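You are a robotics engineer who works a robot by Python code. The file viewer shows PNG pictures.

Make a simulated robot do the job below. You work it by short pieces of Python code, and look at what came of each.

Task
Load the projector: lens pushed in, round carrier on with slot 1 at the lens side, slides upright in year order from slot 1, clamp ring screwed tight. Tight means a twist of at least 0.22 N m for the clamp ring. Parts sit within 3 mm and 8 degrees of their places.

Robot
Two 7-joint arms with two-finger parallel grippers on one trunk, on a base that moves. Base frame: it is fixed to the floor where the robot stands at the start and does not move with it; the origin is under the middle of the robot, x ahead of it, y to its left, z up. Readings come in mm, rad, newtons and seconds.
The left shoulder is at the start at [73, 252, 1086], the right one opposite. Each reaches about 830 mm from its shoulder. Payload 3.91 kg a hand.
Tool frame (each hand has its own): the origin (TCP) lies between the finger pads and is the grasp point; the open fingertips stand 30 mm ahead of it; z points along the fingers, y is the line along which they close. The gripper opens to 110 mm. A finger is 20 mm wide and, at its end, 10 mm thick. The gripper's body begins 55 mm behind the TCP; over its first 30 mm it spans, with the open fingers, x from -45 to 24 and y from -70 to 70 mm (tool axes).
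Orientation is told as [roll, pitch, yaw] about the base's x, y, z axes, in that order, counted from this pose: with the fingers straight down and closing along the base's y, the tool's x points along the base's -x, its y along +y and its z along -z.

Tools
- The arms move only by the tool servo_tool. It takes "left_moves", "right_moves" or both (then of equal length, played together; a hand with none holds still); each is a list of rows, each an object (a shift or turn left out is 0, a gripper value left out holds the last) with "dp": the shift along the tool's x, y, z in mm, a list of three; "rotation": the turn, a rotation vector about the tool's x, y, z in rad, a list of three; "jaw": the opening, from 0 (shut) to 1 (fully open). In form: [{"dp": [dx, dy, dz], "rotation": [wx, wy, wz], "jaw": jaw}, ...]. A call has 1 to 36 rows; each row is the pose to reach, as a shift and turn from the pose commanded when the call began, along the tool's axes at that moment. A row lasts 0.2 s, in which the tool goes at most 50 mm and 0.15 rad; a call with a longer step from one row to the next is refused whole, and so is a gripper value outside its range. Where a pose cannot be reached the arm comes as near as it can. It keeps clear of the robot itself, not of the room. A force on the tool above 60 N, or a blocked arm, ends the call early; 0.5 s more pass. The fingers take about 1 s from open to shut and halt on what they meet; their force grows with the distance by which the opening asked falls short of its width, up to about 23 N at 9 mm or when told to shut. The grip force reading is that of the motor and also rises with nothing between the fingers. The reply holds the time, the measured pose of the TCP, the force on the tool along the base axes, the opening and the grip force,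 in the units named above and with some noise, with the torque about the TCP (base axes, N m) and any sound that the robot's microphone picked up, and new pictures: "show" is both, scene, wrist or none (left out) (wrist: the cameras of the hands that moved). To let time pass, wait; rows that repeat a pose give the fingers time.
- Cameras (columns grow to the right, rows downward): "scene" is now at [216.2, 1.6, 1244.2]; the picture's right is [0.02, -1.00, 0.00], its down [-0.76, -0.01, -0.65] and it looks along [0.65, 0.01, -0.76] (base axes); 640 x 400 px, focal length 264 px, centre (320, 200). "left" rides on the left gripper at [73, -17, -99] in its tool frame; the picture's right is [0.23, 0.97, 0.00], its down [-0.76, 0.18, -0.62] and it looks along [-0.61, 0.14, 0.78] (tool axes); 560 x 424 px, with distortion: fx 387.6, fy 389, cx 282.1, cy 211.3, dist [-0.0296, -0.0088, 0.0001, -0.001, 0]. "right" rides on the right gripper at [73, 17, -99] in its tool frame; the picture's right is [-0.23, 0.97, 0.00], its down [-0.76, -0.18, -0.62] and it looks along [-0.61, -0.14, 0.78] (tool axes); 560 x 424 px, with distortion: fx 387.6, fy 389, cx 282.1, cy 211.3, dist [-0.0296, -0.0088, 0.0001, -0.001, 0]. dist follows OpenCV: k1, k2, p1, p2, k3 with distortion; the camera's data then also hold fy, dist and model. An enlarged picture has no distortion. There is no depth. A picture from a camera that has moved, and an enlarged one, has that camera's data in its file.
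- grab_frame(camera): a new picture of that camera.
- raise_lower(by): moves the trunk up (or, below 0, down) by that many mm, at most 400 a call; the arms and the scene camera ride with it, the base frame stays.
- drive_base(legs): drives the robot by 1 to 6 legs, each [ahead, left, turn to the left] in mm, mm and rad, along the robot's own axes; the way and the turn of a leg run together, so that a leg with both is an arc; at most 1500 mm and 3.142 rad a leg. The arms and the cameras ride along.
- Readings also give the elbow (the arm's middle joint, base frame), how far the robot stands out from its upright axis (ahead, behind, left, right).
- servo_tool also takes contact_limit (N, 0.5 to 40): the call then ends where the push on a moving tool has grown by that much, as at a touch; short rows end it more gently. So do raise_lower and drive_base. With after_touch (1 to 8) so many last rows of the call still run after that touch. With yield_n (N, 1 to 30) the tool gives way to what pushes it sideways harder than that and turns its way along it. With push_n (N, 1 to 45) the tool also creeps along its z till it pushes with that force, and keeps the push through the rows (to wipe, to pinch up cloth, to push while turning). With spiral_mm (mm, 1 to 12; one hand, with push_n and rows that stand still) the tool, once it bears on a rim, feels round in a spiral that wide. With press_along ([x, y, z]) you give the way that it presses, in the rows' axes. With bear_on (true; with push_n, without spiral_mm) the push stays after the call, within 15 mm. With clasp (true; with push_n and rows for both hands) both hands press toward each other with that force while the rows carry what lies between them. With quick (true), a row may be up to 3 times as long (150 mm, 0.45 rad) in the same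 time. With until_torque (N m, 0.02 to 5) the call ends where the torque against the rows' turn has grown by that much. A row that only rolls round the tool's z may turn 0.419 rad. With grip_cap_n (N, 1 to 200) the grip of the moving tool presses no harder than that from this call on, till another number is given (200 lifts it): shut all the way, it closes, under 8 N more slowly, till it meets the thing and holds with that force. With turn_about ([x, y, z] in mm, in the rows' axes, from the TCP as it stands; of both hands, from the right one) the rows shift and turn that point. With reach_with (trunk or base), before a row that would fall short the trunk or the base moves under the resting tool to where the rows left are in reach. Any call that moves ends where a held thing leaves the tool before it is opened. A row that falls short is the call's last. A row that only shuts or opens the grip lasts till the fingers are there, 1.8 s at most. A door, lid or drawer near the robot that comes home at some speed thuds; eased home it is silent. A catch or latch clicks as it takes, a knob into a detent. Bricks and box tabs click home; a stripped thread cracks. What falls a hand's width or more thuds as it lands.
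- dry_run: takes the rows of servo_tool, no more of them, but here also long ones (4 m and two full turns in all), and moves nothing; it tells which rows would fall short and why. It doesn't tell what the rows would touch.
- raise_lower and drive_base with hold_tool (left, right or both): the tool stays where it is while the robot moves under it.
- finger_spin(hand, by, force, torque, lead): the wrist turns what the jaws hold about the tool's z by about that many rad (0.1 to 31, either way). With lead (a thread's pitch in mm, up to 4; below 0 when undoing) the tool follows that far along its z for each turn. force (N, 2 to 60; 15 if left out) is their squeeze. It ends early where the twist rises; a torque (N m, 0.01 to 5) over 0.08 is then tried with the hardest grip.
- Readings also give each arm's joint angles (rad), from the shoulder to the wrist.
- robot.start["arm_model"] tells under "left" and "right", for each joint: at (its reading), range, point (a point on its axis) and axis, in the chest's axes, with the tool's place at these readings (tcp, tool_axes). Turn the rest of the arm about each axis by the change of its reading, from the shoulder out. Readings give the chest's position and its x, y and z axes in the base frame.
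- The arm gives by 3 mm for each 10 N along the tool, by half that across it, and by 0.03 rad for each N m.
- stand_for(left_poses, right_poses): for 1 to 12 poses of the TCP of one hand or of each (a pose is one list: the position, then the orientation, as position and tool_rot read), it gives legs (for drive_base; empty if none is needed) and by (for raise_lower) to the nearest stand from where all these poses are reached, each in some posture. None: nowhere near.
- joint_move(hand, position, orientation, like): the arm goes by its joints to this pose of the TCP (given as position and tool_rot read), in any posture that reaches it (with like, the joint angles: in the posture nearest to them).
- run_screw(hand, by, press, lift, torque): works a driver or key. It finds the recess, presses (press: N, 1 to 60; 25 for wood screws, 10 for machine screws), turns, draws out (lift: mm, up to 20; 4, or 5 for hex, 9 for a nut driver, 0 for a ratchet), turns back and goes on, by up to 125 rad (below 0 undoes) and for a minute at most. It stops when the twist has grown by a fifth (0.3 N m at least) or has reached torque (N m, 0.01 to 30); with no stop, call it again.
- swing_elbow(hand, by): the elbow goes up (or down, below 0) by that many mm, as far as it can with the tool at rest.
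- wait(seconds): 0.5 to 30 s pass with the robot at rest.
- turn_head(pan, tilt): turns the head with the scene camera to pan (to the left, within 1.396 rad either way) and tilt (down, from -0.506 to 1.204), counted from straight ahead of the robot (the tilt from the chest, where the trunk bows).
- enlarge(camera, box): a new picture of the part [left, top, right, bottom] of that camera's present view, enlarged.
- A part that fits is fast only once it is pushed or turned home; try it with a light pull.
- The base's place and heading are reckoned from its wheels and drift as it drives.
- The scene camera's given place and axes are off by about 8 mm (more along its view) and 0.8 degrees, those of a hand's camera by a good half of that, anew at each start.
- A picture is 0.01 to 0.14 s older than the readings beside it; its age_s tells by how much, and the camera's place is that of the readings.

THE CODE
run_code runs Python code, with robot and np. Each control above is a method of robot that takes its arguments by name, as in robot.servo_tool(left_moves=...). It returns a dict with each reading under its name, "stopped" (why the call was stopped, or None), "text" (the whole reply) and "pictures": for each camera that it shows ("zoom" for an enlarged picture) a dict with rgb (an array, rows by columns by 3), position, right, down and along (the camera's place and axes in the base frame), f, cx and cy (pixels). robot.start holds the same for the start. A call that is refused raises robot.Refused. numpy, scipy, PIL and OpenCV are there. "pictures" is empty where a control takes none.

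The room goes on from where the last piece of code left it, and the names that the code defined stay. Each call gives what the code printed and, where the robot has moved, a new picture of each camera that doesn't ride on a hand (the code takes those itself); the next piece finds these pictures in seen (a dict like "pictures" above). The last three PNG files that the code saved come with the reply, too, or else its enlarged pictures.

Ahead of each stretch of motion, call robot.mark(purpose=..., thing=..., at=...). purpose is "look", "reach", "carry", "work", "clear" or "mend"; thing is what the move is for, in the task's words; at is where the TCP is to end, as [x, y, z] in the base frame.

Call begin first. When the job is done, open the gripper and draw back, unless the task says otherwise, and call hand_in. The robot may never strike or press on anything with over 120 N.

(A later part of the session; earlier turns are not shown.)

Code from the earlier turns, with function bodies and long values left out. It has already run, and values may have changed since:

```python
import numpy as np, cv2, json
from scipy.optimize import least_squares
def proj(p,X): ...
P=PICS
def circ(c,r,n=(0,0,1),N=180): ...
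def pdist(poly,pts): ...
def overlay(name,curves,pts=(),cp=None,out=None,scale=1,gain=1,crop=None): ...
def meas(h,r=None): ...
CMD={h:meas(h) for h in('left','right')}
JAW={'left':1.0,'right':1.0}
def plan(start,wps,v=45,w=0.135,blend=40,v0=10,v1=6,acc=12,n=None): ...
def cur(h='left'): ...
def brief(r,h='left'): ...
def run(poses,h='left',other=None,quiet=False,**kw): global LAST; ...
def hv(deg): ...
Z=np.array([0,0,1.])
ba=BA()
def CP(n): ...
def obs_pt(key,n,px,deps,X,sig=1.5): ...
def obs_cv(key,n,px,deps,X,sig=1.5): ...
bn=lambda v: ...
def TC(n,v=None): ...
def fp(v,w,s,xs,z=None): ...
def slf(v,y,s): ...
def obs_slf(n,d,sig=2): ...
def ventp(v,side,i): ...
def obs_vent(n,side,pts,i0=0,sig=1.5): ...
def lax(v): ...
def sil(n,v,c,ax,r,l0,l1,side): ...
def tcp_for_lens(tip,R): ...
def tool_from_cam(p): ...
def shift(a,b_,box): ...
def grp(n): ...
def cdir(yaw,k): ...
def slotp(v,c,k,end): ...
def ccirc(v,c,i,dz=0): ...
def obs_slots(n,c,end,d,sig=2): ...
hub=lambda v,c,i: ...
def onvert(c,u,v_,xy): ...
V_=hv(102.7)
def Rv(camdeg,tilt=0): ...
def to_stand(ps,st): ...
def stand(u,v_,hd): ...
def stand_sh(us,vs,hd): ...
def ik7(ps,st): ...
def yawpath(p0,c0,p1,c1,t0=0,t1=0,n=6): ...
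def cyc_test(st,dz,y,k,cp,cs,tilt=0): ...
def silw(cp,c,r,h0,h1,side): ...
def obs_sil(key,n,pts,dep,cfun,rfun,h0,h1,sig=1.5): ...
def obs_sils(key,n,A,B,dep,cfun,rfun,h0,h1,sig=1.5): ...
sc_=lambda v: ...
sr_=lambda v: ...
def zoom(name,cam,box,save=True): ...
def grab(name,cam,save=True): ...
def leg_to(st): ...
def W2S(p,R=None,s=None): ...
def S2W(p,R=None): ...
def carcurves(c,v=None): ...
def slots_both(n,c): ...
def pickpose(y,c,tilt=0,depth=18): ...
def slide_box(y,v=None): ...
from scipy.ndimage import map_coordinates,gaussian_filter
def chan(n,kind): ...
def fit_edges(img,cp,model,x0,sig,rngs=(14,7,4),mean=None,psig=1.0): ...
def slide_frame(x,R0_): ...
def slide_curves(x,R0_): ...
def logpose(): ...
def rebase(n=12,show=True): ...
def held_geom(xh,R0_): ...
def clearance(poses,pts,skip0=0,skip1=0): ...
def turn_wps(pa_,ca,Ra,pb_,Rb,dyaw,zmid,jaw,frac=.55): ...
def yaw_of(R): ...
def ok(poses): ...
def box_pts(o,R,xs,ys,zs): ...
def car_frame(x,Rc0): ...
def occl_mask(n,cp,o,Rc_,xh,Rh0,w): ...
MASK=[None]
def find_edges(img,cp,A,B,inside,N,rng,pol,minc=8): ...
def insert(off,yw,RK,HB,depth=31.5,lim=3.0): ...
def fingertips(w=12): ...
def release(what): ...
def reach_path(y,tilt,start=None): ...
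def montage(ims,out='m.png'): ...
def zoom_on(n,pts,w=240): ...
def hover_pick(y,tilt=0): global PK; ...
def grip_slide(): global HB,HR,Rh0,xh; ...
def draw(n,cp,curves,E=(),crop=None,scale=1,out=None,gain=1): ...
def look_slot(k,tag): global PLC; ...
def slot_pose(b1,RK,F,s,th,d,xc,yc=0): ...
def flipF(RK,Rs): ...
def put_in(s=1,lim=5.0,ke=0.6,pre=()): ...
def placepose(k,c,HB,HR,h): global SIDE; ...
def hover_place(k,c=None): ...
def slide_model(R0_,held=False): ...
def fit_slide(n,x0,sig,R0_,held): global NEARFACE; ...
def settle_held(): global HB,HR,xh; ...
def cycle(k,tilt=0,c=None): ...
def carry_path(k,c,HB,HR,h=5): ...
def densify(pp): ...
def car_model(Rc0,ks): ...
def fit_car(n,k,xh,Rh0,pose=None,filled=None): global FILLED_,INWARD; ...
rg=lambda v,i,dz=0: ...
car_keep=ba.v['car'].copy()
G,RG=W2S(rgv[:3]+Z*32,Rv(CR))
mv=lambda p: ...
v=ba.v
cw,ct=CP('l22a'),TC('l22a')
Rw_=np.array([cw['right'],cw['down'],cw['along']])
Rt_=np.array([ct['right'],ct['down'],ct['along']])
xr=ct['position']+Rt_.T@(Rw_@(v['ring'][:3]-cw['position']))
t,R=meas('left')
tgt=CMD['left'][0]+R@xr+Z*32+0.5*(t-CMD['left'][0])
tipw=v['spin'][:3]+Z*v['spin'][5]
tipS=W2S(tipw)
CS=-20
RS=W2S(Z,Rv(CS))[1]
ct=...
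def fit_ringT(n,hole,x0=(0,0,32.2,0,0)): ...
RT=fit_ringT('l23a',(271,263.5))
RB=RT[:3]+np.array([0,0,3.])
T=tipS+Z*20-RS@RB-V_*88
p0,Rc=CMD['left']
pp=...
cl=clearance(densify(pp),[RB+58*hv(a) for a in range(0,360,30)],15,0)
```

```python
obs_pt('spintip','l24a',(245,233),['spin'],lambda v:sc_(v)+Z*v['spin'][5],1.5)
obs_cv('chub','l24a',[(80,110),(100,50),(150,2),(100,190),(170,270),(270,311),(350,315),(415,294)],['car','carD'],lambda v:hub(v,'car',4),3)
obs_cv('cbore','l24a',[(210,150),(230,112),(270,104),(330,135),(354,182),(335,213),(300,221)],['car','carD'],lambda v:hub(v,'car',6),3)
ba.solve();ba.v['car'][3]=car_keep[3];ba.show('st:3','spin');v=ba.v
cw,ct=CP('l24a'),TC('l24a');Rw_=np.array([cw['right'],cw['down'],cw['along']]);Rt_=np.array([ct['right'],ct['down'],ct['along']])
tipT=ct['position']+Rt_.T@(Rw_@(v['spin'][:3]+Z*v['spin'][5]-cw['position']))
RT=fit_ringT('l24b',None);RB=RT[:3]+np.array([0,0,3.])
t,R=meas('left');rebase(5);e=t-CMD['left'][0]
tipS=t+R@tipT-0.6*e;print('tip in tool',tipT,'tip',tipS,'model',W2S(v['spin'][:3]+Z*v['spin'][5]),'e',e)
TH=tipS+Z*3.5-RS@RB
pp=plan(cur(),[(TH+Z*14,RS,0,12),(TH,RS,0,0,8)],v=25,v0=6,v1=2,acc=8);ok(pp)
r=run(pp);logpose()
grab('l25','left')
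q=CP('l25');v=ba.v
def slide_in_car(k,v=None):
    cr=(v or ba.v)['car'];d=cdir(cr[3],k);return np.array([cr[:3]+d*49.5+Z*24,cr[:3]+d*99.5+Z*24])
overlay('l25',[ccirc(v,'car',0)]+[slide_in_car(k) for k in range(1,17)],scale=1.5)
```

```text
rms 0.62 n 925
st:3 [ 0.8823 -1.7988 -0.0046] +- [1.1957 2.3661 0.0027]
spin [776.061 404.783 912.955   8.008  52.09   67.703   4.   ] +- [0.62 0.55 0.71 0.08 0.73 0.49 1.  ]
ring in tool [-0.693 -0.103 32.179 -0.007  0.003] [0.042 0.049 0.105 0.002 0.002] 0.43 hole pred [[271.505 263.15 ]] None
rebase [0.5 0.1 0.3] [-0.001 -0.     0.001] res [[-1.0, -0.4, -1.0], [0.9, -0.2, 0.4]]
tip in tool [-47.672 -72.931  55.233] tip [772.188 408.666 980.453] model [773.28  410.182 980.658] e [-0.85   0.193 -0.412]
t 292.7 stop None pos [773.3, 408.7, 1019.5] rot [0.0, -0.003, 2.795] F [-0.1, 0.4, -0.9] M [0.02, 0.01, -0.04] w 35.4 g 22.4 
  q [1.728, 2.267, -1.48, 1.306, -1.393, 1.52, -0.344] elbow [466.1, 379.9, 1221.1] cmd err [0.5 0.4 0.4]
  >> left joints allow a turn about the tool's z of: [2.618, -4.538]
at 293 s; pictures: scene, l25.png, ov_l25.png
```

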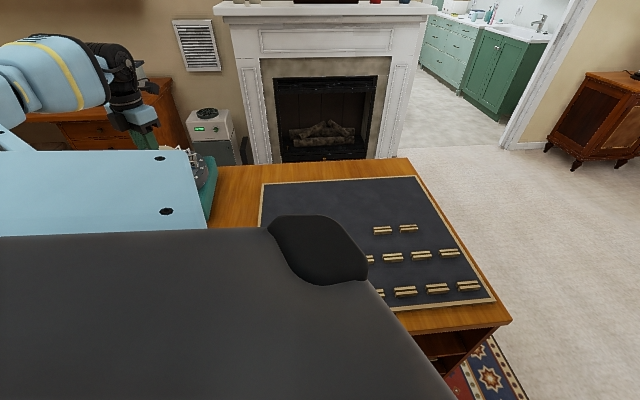

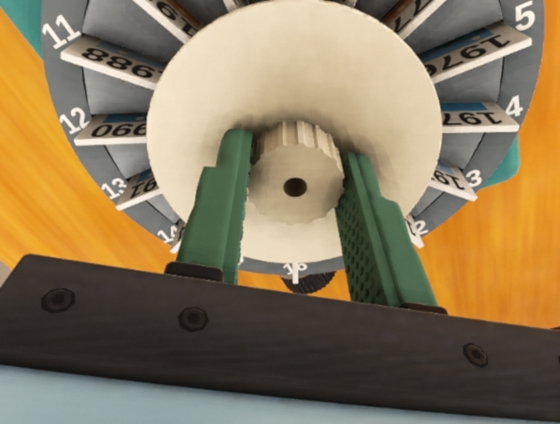

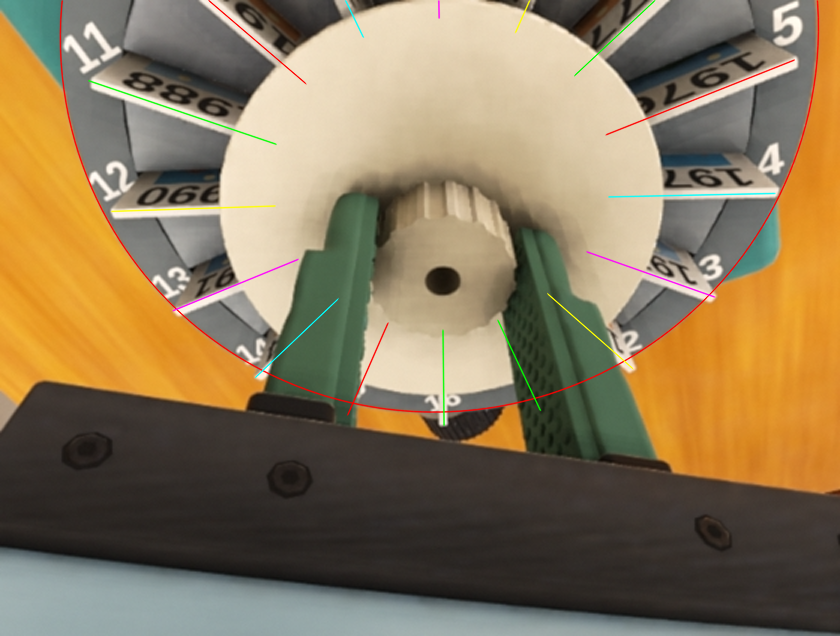

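```python
zoom('l25a','left',[30,0,290,290],False);zoom('l25b','left',[300,0,560,290],False)
t,R=meas('left');o0=R.T@(W2S(v['car'][:3])-t);ax0=R.T@Z;obsE=[]
for n in('l25a','l25b'):
    cp=TC(n);c=circ(o0,117.9,ax0,144);im=P[n]['rgb'].astype(np.float32);im=gaussian_filter(im[...,0]-im[...,2],.7)
    MASK[0]=np.zeros(im.shape,np.uint8)
    for s in(1,-1):cv2.fillConvexPoly(MASK[0],cv2.convexHull(proj(cp,box_pts(np.zeros(3),np.eye(3),(-14,14),(s*16,s*38),(-50,31))).astype(np.int32)),1)
    e=np.concatenate([find_edges(im,cp,c[i]*.6+c[i+1]*.4,c[i]*.4+c[i+1]*.6,(o0-c[i])/118,2,6,-1,50) for i in range(144) if abs(c[i][1])>45 and c[i][0]<60]);MASK[0]=None;obsE.append((cp,e))
f=lambda x:np.r_[np.concatenate([pdist(proj(cp,circ(x,117.9,ax0)),e) for cp,e in obsE]),(x-o0)/[3,3,1]]
s=least_squares(f,o0,loss='cauchy',f_scale=.7);print(o0,s.x,np.median(np.abs(s.fun)),[len(e) for _,e in obsE])
tipT=s.x+ax0*(v['spin'][2]+v['spin'][5]-v['car'][2]);print('tip - ring bottom (tool)',tipT-RB,'e',R.T@(t-CMD['left'][0]))
montage([draw(n,cp,[circ(s.x,117.9,ax0)],[e]) for n,(cp,e) in zip(('l25a','l25b'),obsE)])
```

```text
[-0.282 -1.55  78.537] [-0.79   0.643 78.67 ] 0.09934855502082567 [32, 12]
tip - ring bottom (tool) [-0.217  0.745  3.797] e [ 0.341 -0.51  -0.369]
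at 293 s; pictures: m.png
```

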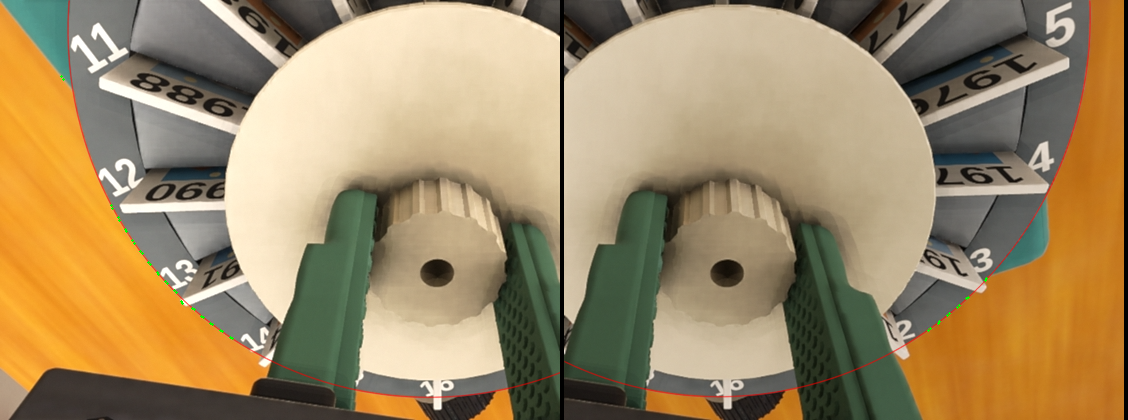

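```python
p0,Rc=CMD['left'];cor=R@((tipT-RB)*[1,1,0])+0.6*(t-p0)*[1,1,0];z_tip=t[2]-3.8;print(cor)
pp=[(p0+cor-Z*d,Rc,0) for d in(1.5,3,4.5,6,7.5,9,10.5,12,13.5,15,16.5,18)]
r=run(pp,contact_limit=3)
CMD['left']=(np.r_[pp[-1][0][:2],meas('left')[0][2]-.3],Rc) if r['stopped'] else CMD['left']
print('below tip',z_tip-meas('left')[0][2])
def rim_fit(tag):
    zoom('l%sa'%tag,'left',[0,0,290,290],False);zoom('l%sb'%tag,'left',[290,0,560,290],False)
    t,R=meas('left');o0=R.T@(W2S(ba.v['car'][:3])-t);ax0=R.T@Z;obsE=[]
    for n in('l%sa'%tag,'l%sb'%tag):
        cp=TC(n);c=circ(o0,117.9,ax0,144);im=P[n]['rgb'].astype(np.float32);im=gaussian_filter(im[...,0]-im[...,2],.7)
        MASK[0]=np.zeros(im.shape,np.uint8)
        for s in(1,-1):cv2.fillConvexPoly(MASK[0],cv2.convexHull(proj(cp,box_pts(np.zeros(3),np.eye(3),(-14,14),(s*16,s*38),(-50,31))).astype(np.int32)),1)
        e=np.concatenate([find_edges(im,cp,c[i]*.6+c[i+1]*.4,c[i]*.4+c[i+1]*.6,(o0-c[i])/118,2,8,-1,40) for i in range(144) if abs(c[i][1])>45 and c[i][0]<60]);MASK[0]=None;obsE.append((cp,e))
    f=lambda x:np.r_[np.concatenate([pdist(proj(cp,circ(x,117.9,ax0)),e) for cp,e in obsE if len(e)]),(x-o0)/[3,3,1.5]]
    s=least_squares(f,o0,loss='cauchy',f_scale=.7);print('carrier in tool',s.x,'by readings',o0,[len(e) for _,e in obsE]);return s.x
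o=rim_fit('26');print('ring bottom over deck',o[2]-RB[2])
grab('l26','left')
```

```text
[-0.16  -0.41   0.001]
t 295.4 stop stopped in row 11 (left hand): the force on the tool changed by as much as was asked; the commanded pose now lies on the row's line, as far along as the tool got pos [772.7, 409.2, 1005.4] rot [0.001, -0.006, 2.797] F [-0.8, 0.2, 0.1] M [0.03, 0.07, 0.0] w 35.4 g 22.5 
  q [1.742, 2.265, -1.518, 1.312, -1.395, 1.489, -0.34] elbow [468.6, 380.1, 1213.8] cmd err [0. 0. 0.]
  >> left joints allow a turn about the tool's z of: [2.618, -4.538] | stopped in row 11 (left hand): the force on the tool changed by as much as was asked; the commanded pose now lies on the row's line, as far along as the tool got
below tip 10.300000000000068
carrier in tool [-0.523  0.229 65.351] by readings [ 0.606 -1.348 64.432] [47, 36]
ring bottom over deck 30.171455603022913
at 295 s; pictures: scene, l26.png
```

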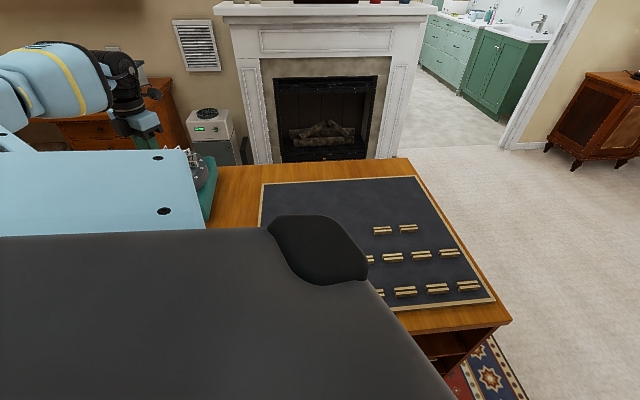

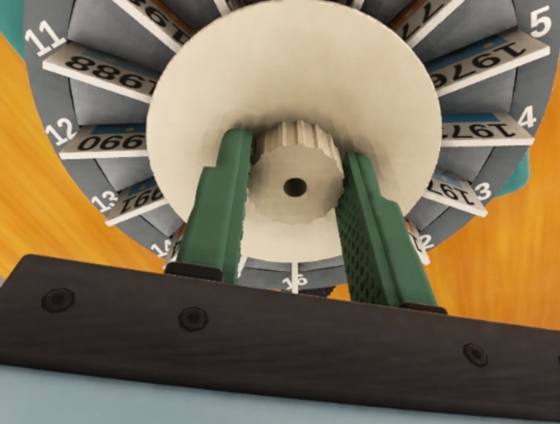

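```python
robot.mark(purpose='work',thing='clamp ring',at=[float(a) for a in meas('left')[0]-Z*4.5])
z0=meas('left')[0][2]
rows=[dict(rotation=[0,0,float(a)],jaw=0.0) for a in(0,0.15,0.45,0.8,1.15,1.5,1.85,2.15,2.35,2.4)]
r=robot.servo_tool(left_moves=rows,push_n=3,until_torque=0.15);LAST=r;CMD['left']=meas('left');brief(r);print('sank',z0-meas('left')[0][2])
grab('l27','left')
```

```text
t 297.9 stop None pos [772.0, 407.4, 1005.5] rot [0.002, 0.001, 0.402] F [-3.0, -0.8, 1.9] M [-0.03, -0.02, 0.06] w 35.4 g 22.9 
  q [1.754, 2.267, -1.522, 1.314, -1.403, 1.492, -2.735] elbow [466.0, 378.4, 1215.3] cmd err [0. 0. 0.]
  >> left joints allow a turn about the tool's z of: [0.175, -6.283]
sank -0.10000000000002274
at 298 s; pictures: scene, l27.png
```

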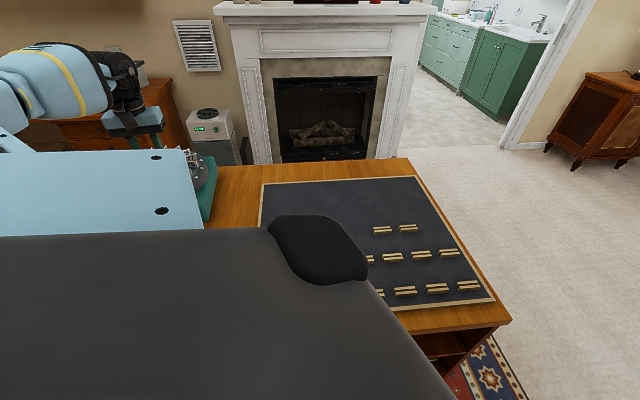

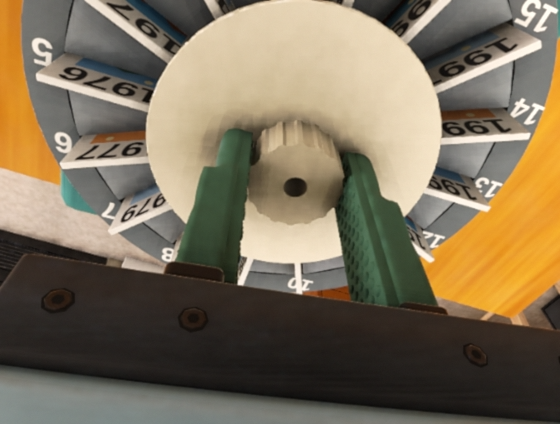

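```python
zoom('l27c','left',[100,0,500,300],False);RT=fit_ringT('l27c',None)
o=rim_fit('27');print('ring bottom over deck',o[2]-RT[2]-3)
zoom('l27d','left',[255,160,335,220])
```

```text
ring in tool [-0.801 -0.271 32.295 -0.008  0.002] [0.041 0.05  0.105 0.002 0.002] 0.42 hole pred [[270.829 263.067]] None
carrier in tool [-1.95  -0.649 64.879] by readings [-2.445  2.047 64.537] [10, 23]
ring bottom over deck 29.584265906523015
at 298 s; pictures: l27d.png
```

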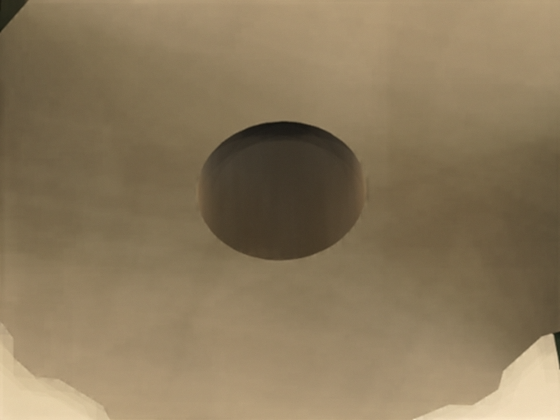

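```python
r=robot.finger_spin(hand='left',by=22,torque=0.3,lead=1.5);LAST=r;CMD['left']=meas('left');JAW['left']=r['left_gripper_width']/110;brief(r)
grab('l28','left')
```

```text
t 378.2 stop the twist at the wrist rose to the torque asked for pos [771.6, 408.6, 1001.2] rot [0.0, -0.014, 2.201] F [0.6, -0.8, 0.1] M [0.0, 0.04, 0.0] w 55.0 g 0.1 
  q [0.97, 2.262, -1.616, 1.319, -0.651, 1.03, -1.213] elbow [514.6, 313.6, 1330.7] cmd err [0. 0. 0.]
  >> fingers rolled: 17.349 | strokes: 9 | stopped: the twist at the wrist rose to the torque asked for
at 378 s; pictures: scene, l28.png
```

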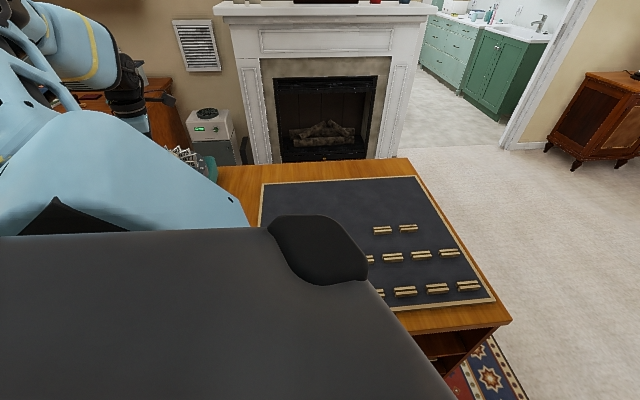

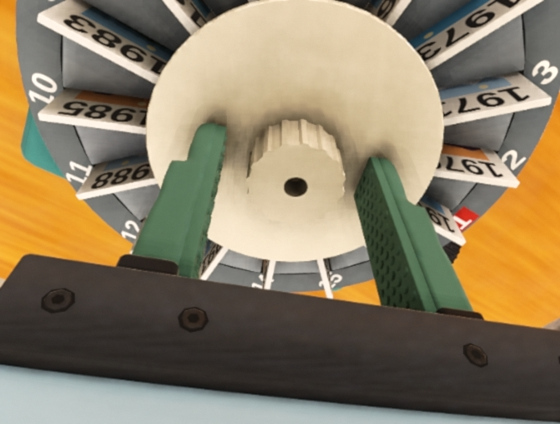

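```python
zoom('l28c','left',[100,0,500,300],False);RT=fit_ringT('l28c',None);o=rim_fit('28');print('ring bottom over deck',o[2]-RT[2]-3)
robot.mark(purpose='work',thing='clamp ring',at=[float(a) for a in meas('left')[0]])
rows=[dict(jaw=0.0)]+[dict(rotation=[0,0,a],jaw=0.0) for a in(0.012,0.024,0.036,0.048,0.06,0.06)]
r=robot.servo_tool(left_moves=rows,until_torque=0.38);LAST=r;JAW['left']=0;brief(r);M=[r['left_moment'][2]]
zoom('l29c','left',[100,0,500,300],False)
r=robot.wait(seconds=0.5);LAST=r;M.append(r['left_moment'][2]);print(M,r['left_tool_rot'],r['left_wrist_force']);CMD['left']=meas('left')
montage([P['l28c']['rgb'],P['l29c']['rgb']])
```

```text
ring in tool [ 0.123 -0.143 31.803  0.004  0.002] [0.043 0.049 0.112 0.002 0.003] 0.4 hole pred [[272.038 262.073]] None
carrier in tool [ 0.749 -0.217 60.949] by readings [ 0.468 -2.427 60.235] [26, 33]
ring bottom over deck 26.14556611264565
t 379.8 stop stopped in row 4 (left hand): the torque grew by the amount asked; the commanded pose is now the measured one pos [771.6, 408.6, 1001.2] rot [0.0, -0.015, 2.194] F [-0.6, -0.3, -0.4] M [0.05, -0.06, -0.14] w 34.6 g 23.1 
  q [0.97, 2.262, -1.616, 1.319, -0.653, 1.031, -1.218] elbow [513.9, 313.1, 1332.3] cmd err [0. 0. 0.]
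  >> left joints allow a turn about the tool's z of: [1.92, -5.236] | stopped in row 4 (left hand): the torque grew by the amount asked; the commanded pose is now the measured one
[-0.14, -0.04] [0.0, -0.015, 2.194] [-0.4, 0.0, -0.1]
at 380 s; pictures: scene, m.png
```

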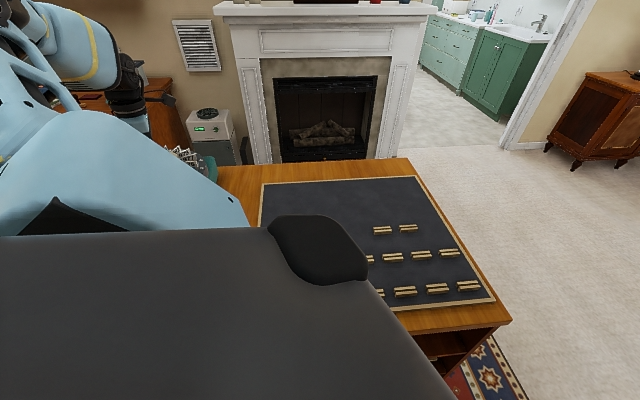

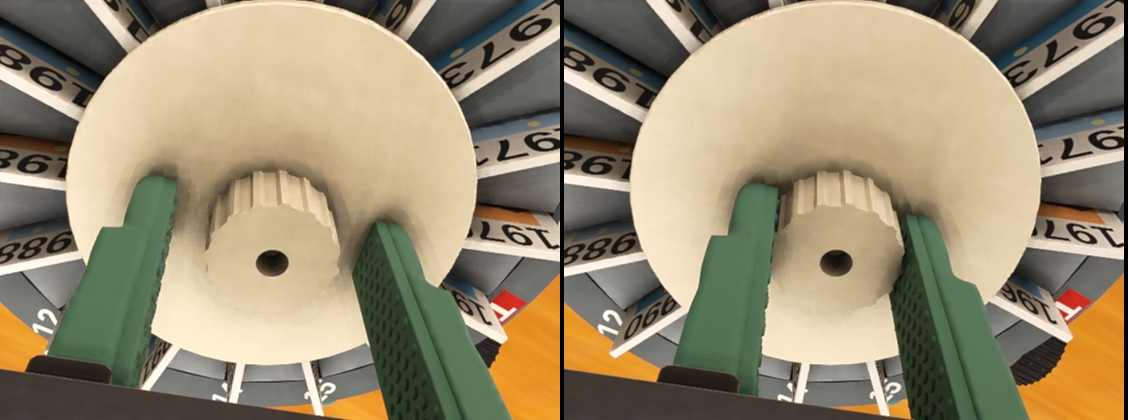

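```python
p0,Rc=CMD['left'];PF=np.array([735,285,1115.]);RF=Rv(-105)
pp=[(p0,Rc,0.52)]+plan((p0,Rc,0.55),[(p0+Z*65,Rc,0.7,35,30),(PF,RF,1.0)],v=35,v0=4,v1=6);ok(pp)
robot.mark(purpose='clear',thing='clamp ring',at=[float(a) for a in PF])
r=run(pp)
grab('l30','left',False);v=ba.v
overlay('l30',[ccirc(v,'car',0)]+[slide_in_car(k) for k in range(1,17)],scale=1.5)
q=proj(CP('l30'),[v['car'][:3],v['bar'][:3]]);print(q)
zoom('l30a','left',[max(0,q[0,0]-175),20,q[0,0]+175,290]);zoom('l30b','left',[min(460,q[1,0]-50),q[1,1]-45,min(560,q[1,0]+50),q[1,1]+45])
```

```text
t 383.4 stop None pos [734.9, 285.0, 1115.9] rot [0.003, -0.005, 1.308] F [-0.6, 0.2, -0.7] M [-0.02, 0.0, -0.01] w 108.3 g 0.1 
  q [1.038, 2.538, -1.213, 1.726, -0.862, 1.246, -1.662] elbow [439.2, 309.9, 1387.6] cmd err [-0.1  0.   0.9]
  >> left joints allow a turn about the tool's z of: [1.571, -4.712]
[[251.919 198.501]
 [412.58  163.528]]
at 383 s; pictures: scene, ov_l30.png, l30a.png, l30b.png
```

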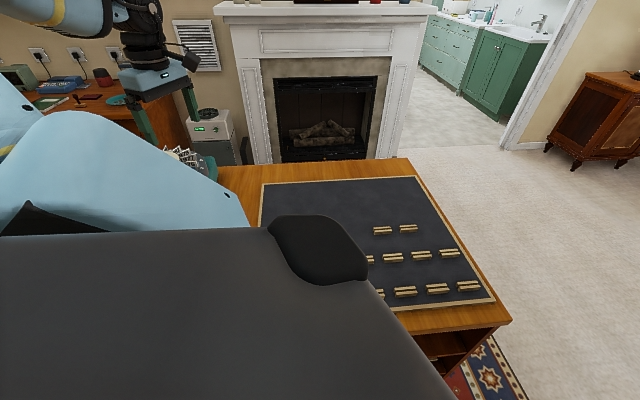

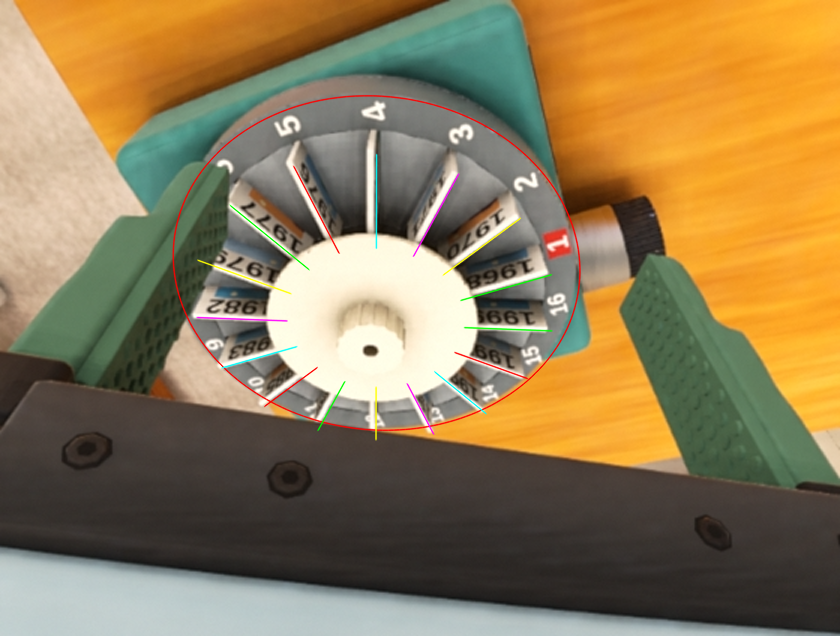

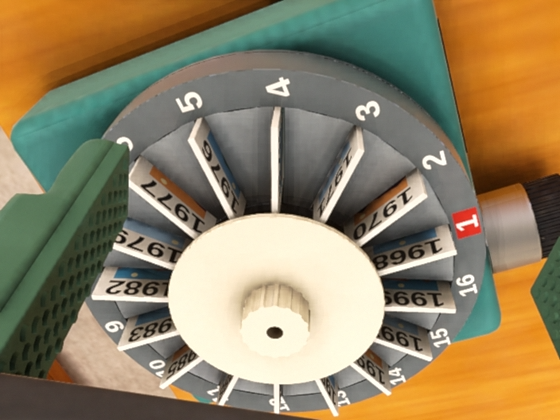

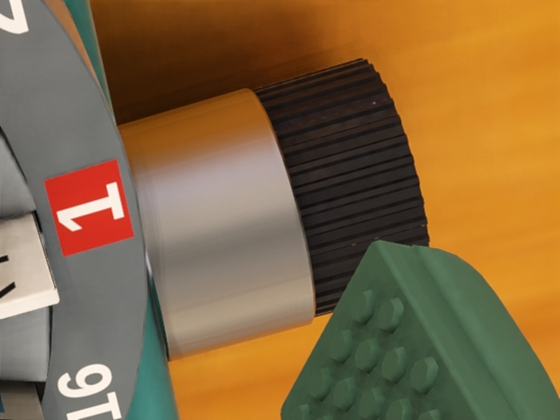

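```python
cp=CP('l30b');b=v['bar'];n_=bn(v)
def f(x):
    c=b[:3]+n_*x[0]+np.cross(Z,n_)*x[1]
    return np.r_[pdist(proj(cp,circ(c,b[4],n_)),[(252,92),(275,135),(297,205),(312,280)]),pdist(proj(cp,circ(c-n_*x[2],25.7,n_)),[(372,64),(398,110),(418,175),(428,230)]),x[1]/1.5]
s=least_squares(f,[0,0,24]);print('mouth shift, side shift, lens stands out (ring is 23.7 long):',s.x,np.std(s.fun))
```

```text
mouth shift, side shift, lens stands out (ring is 23.7 long): [ 0.604 -1.964 24.316] 0.6887138188095551
at 383 s; pictures: none, as the robot has not moved
```

Request:
hand_in()

```text
Handed in.
```

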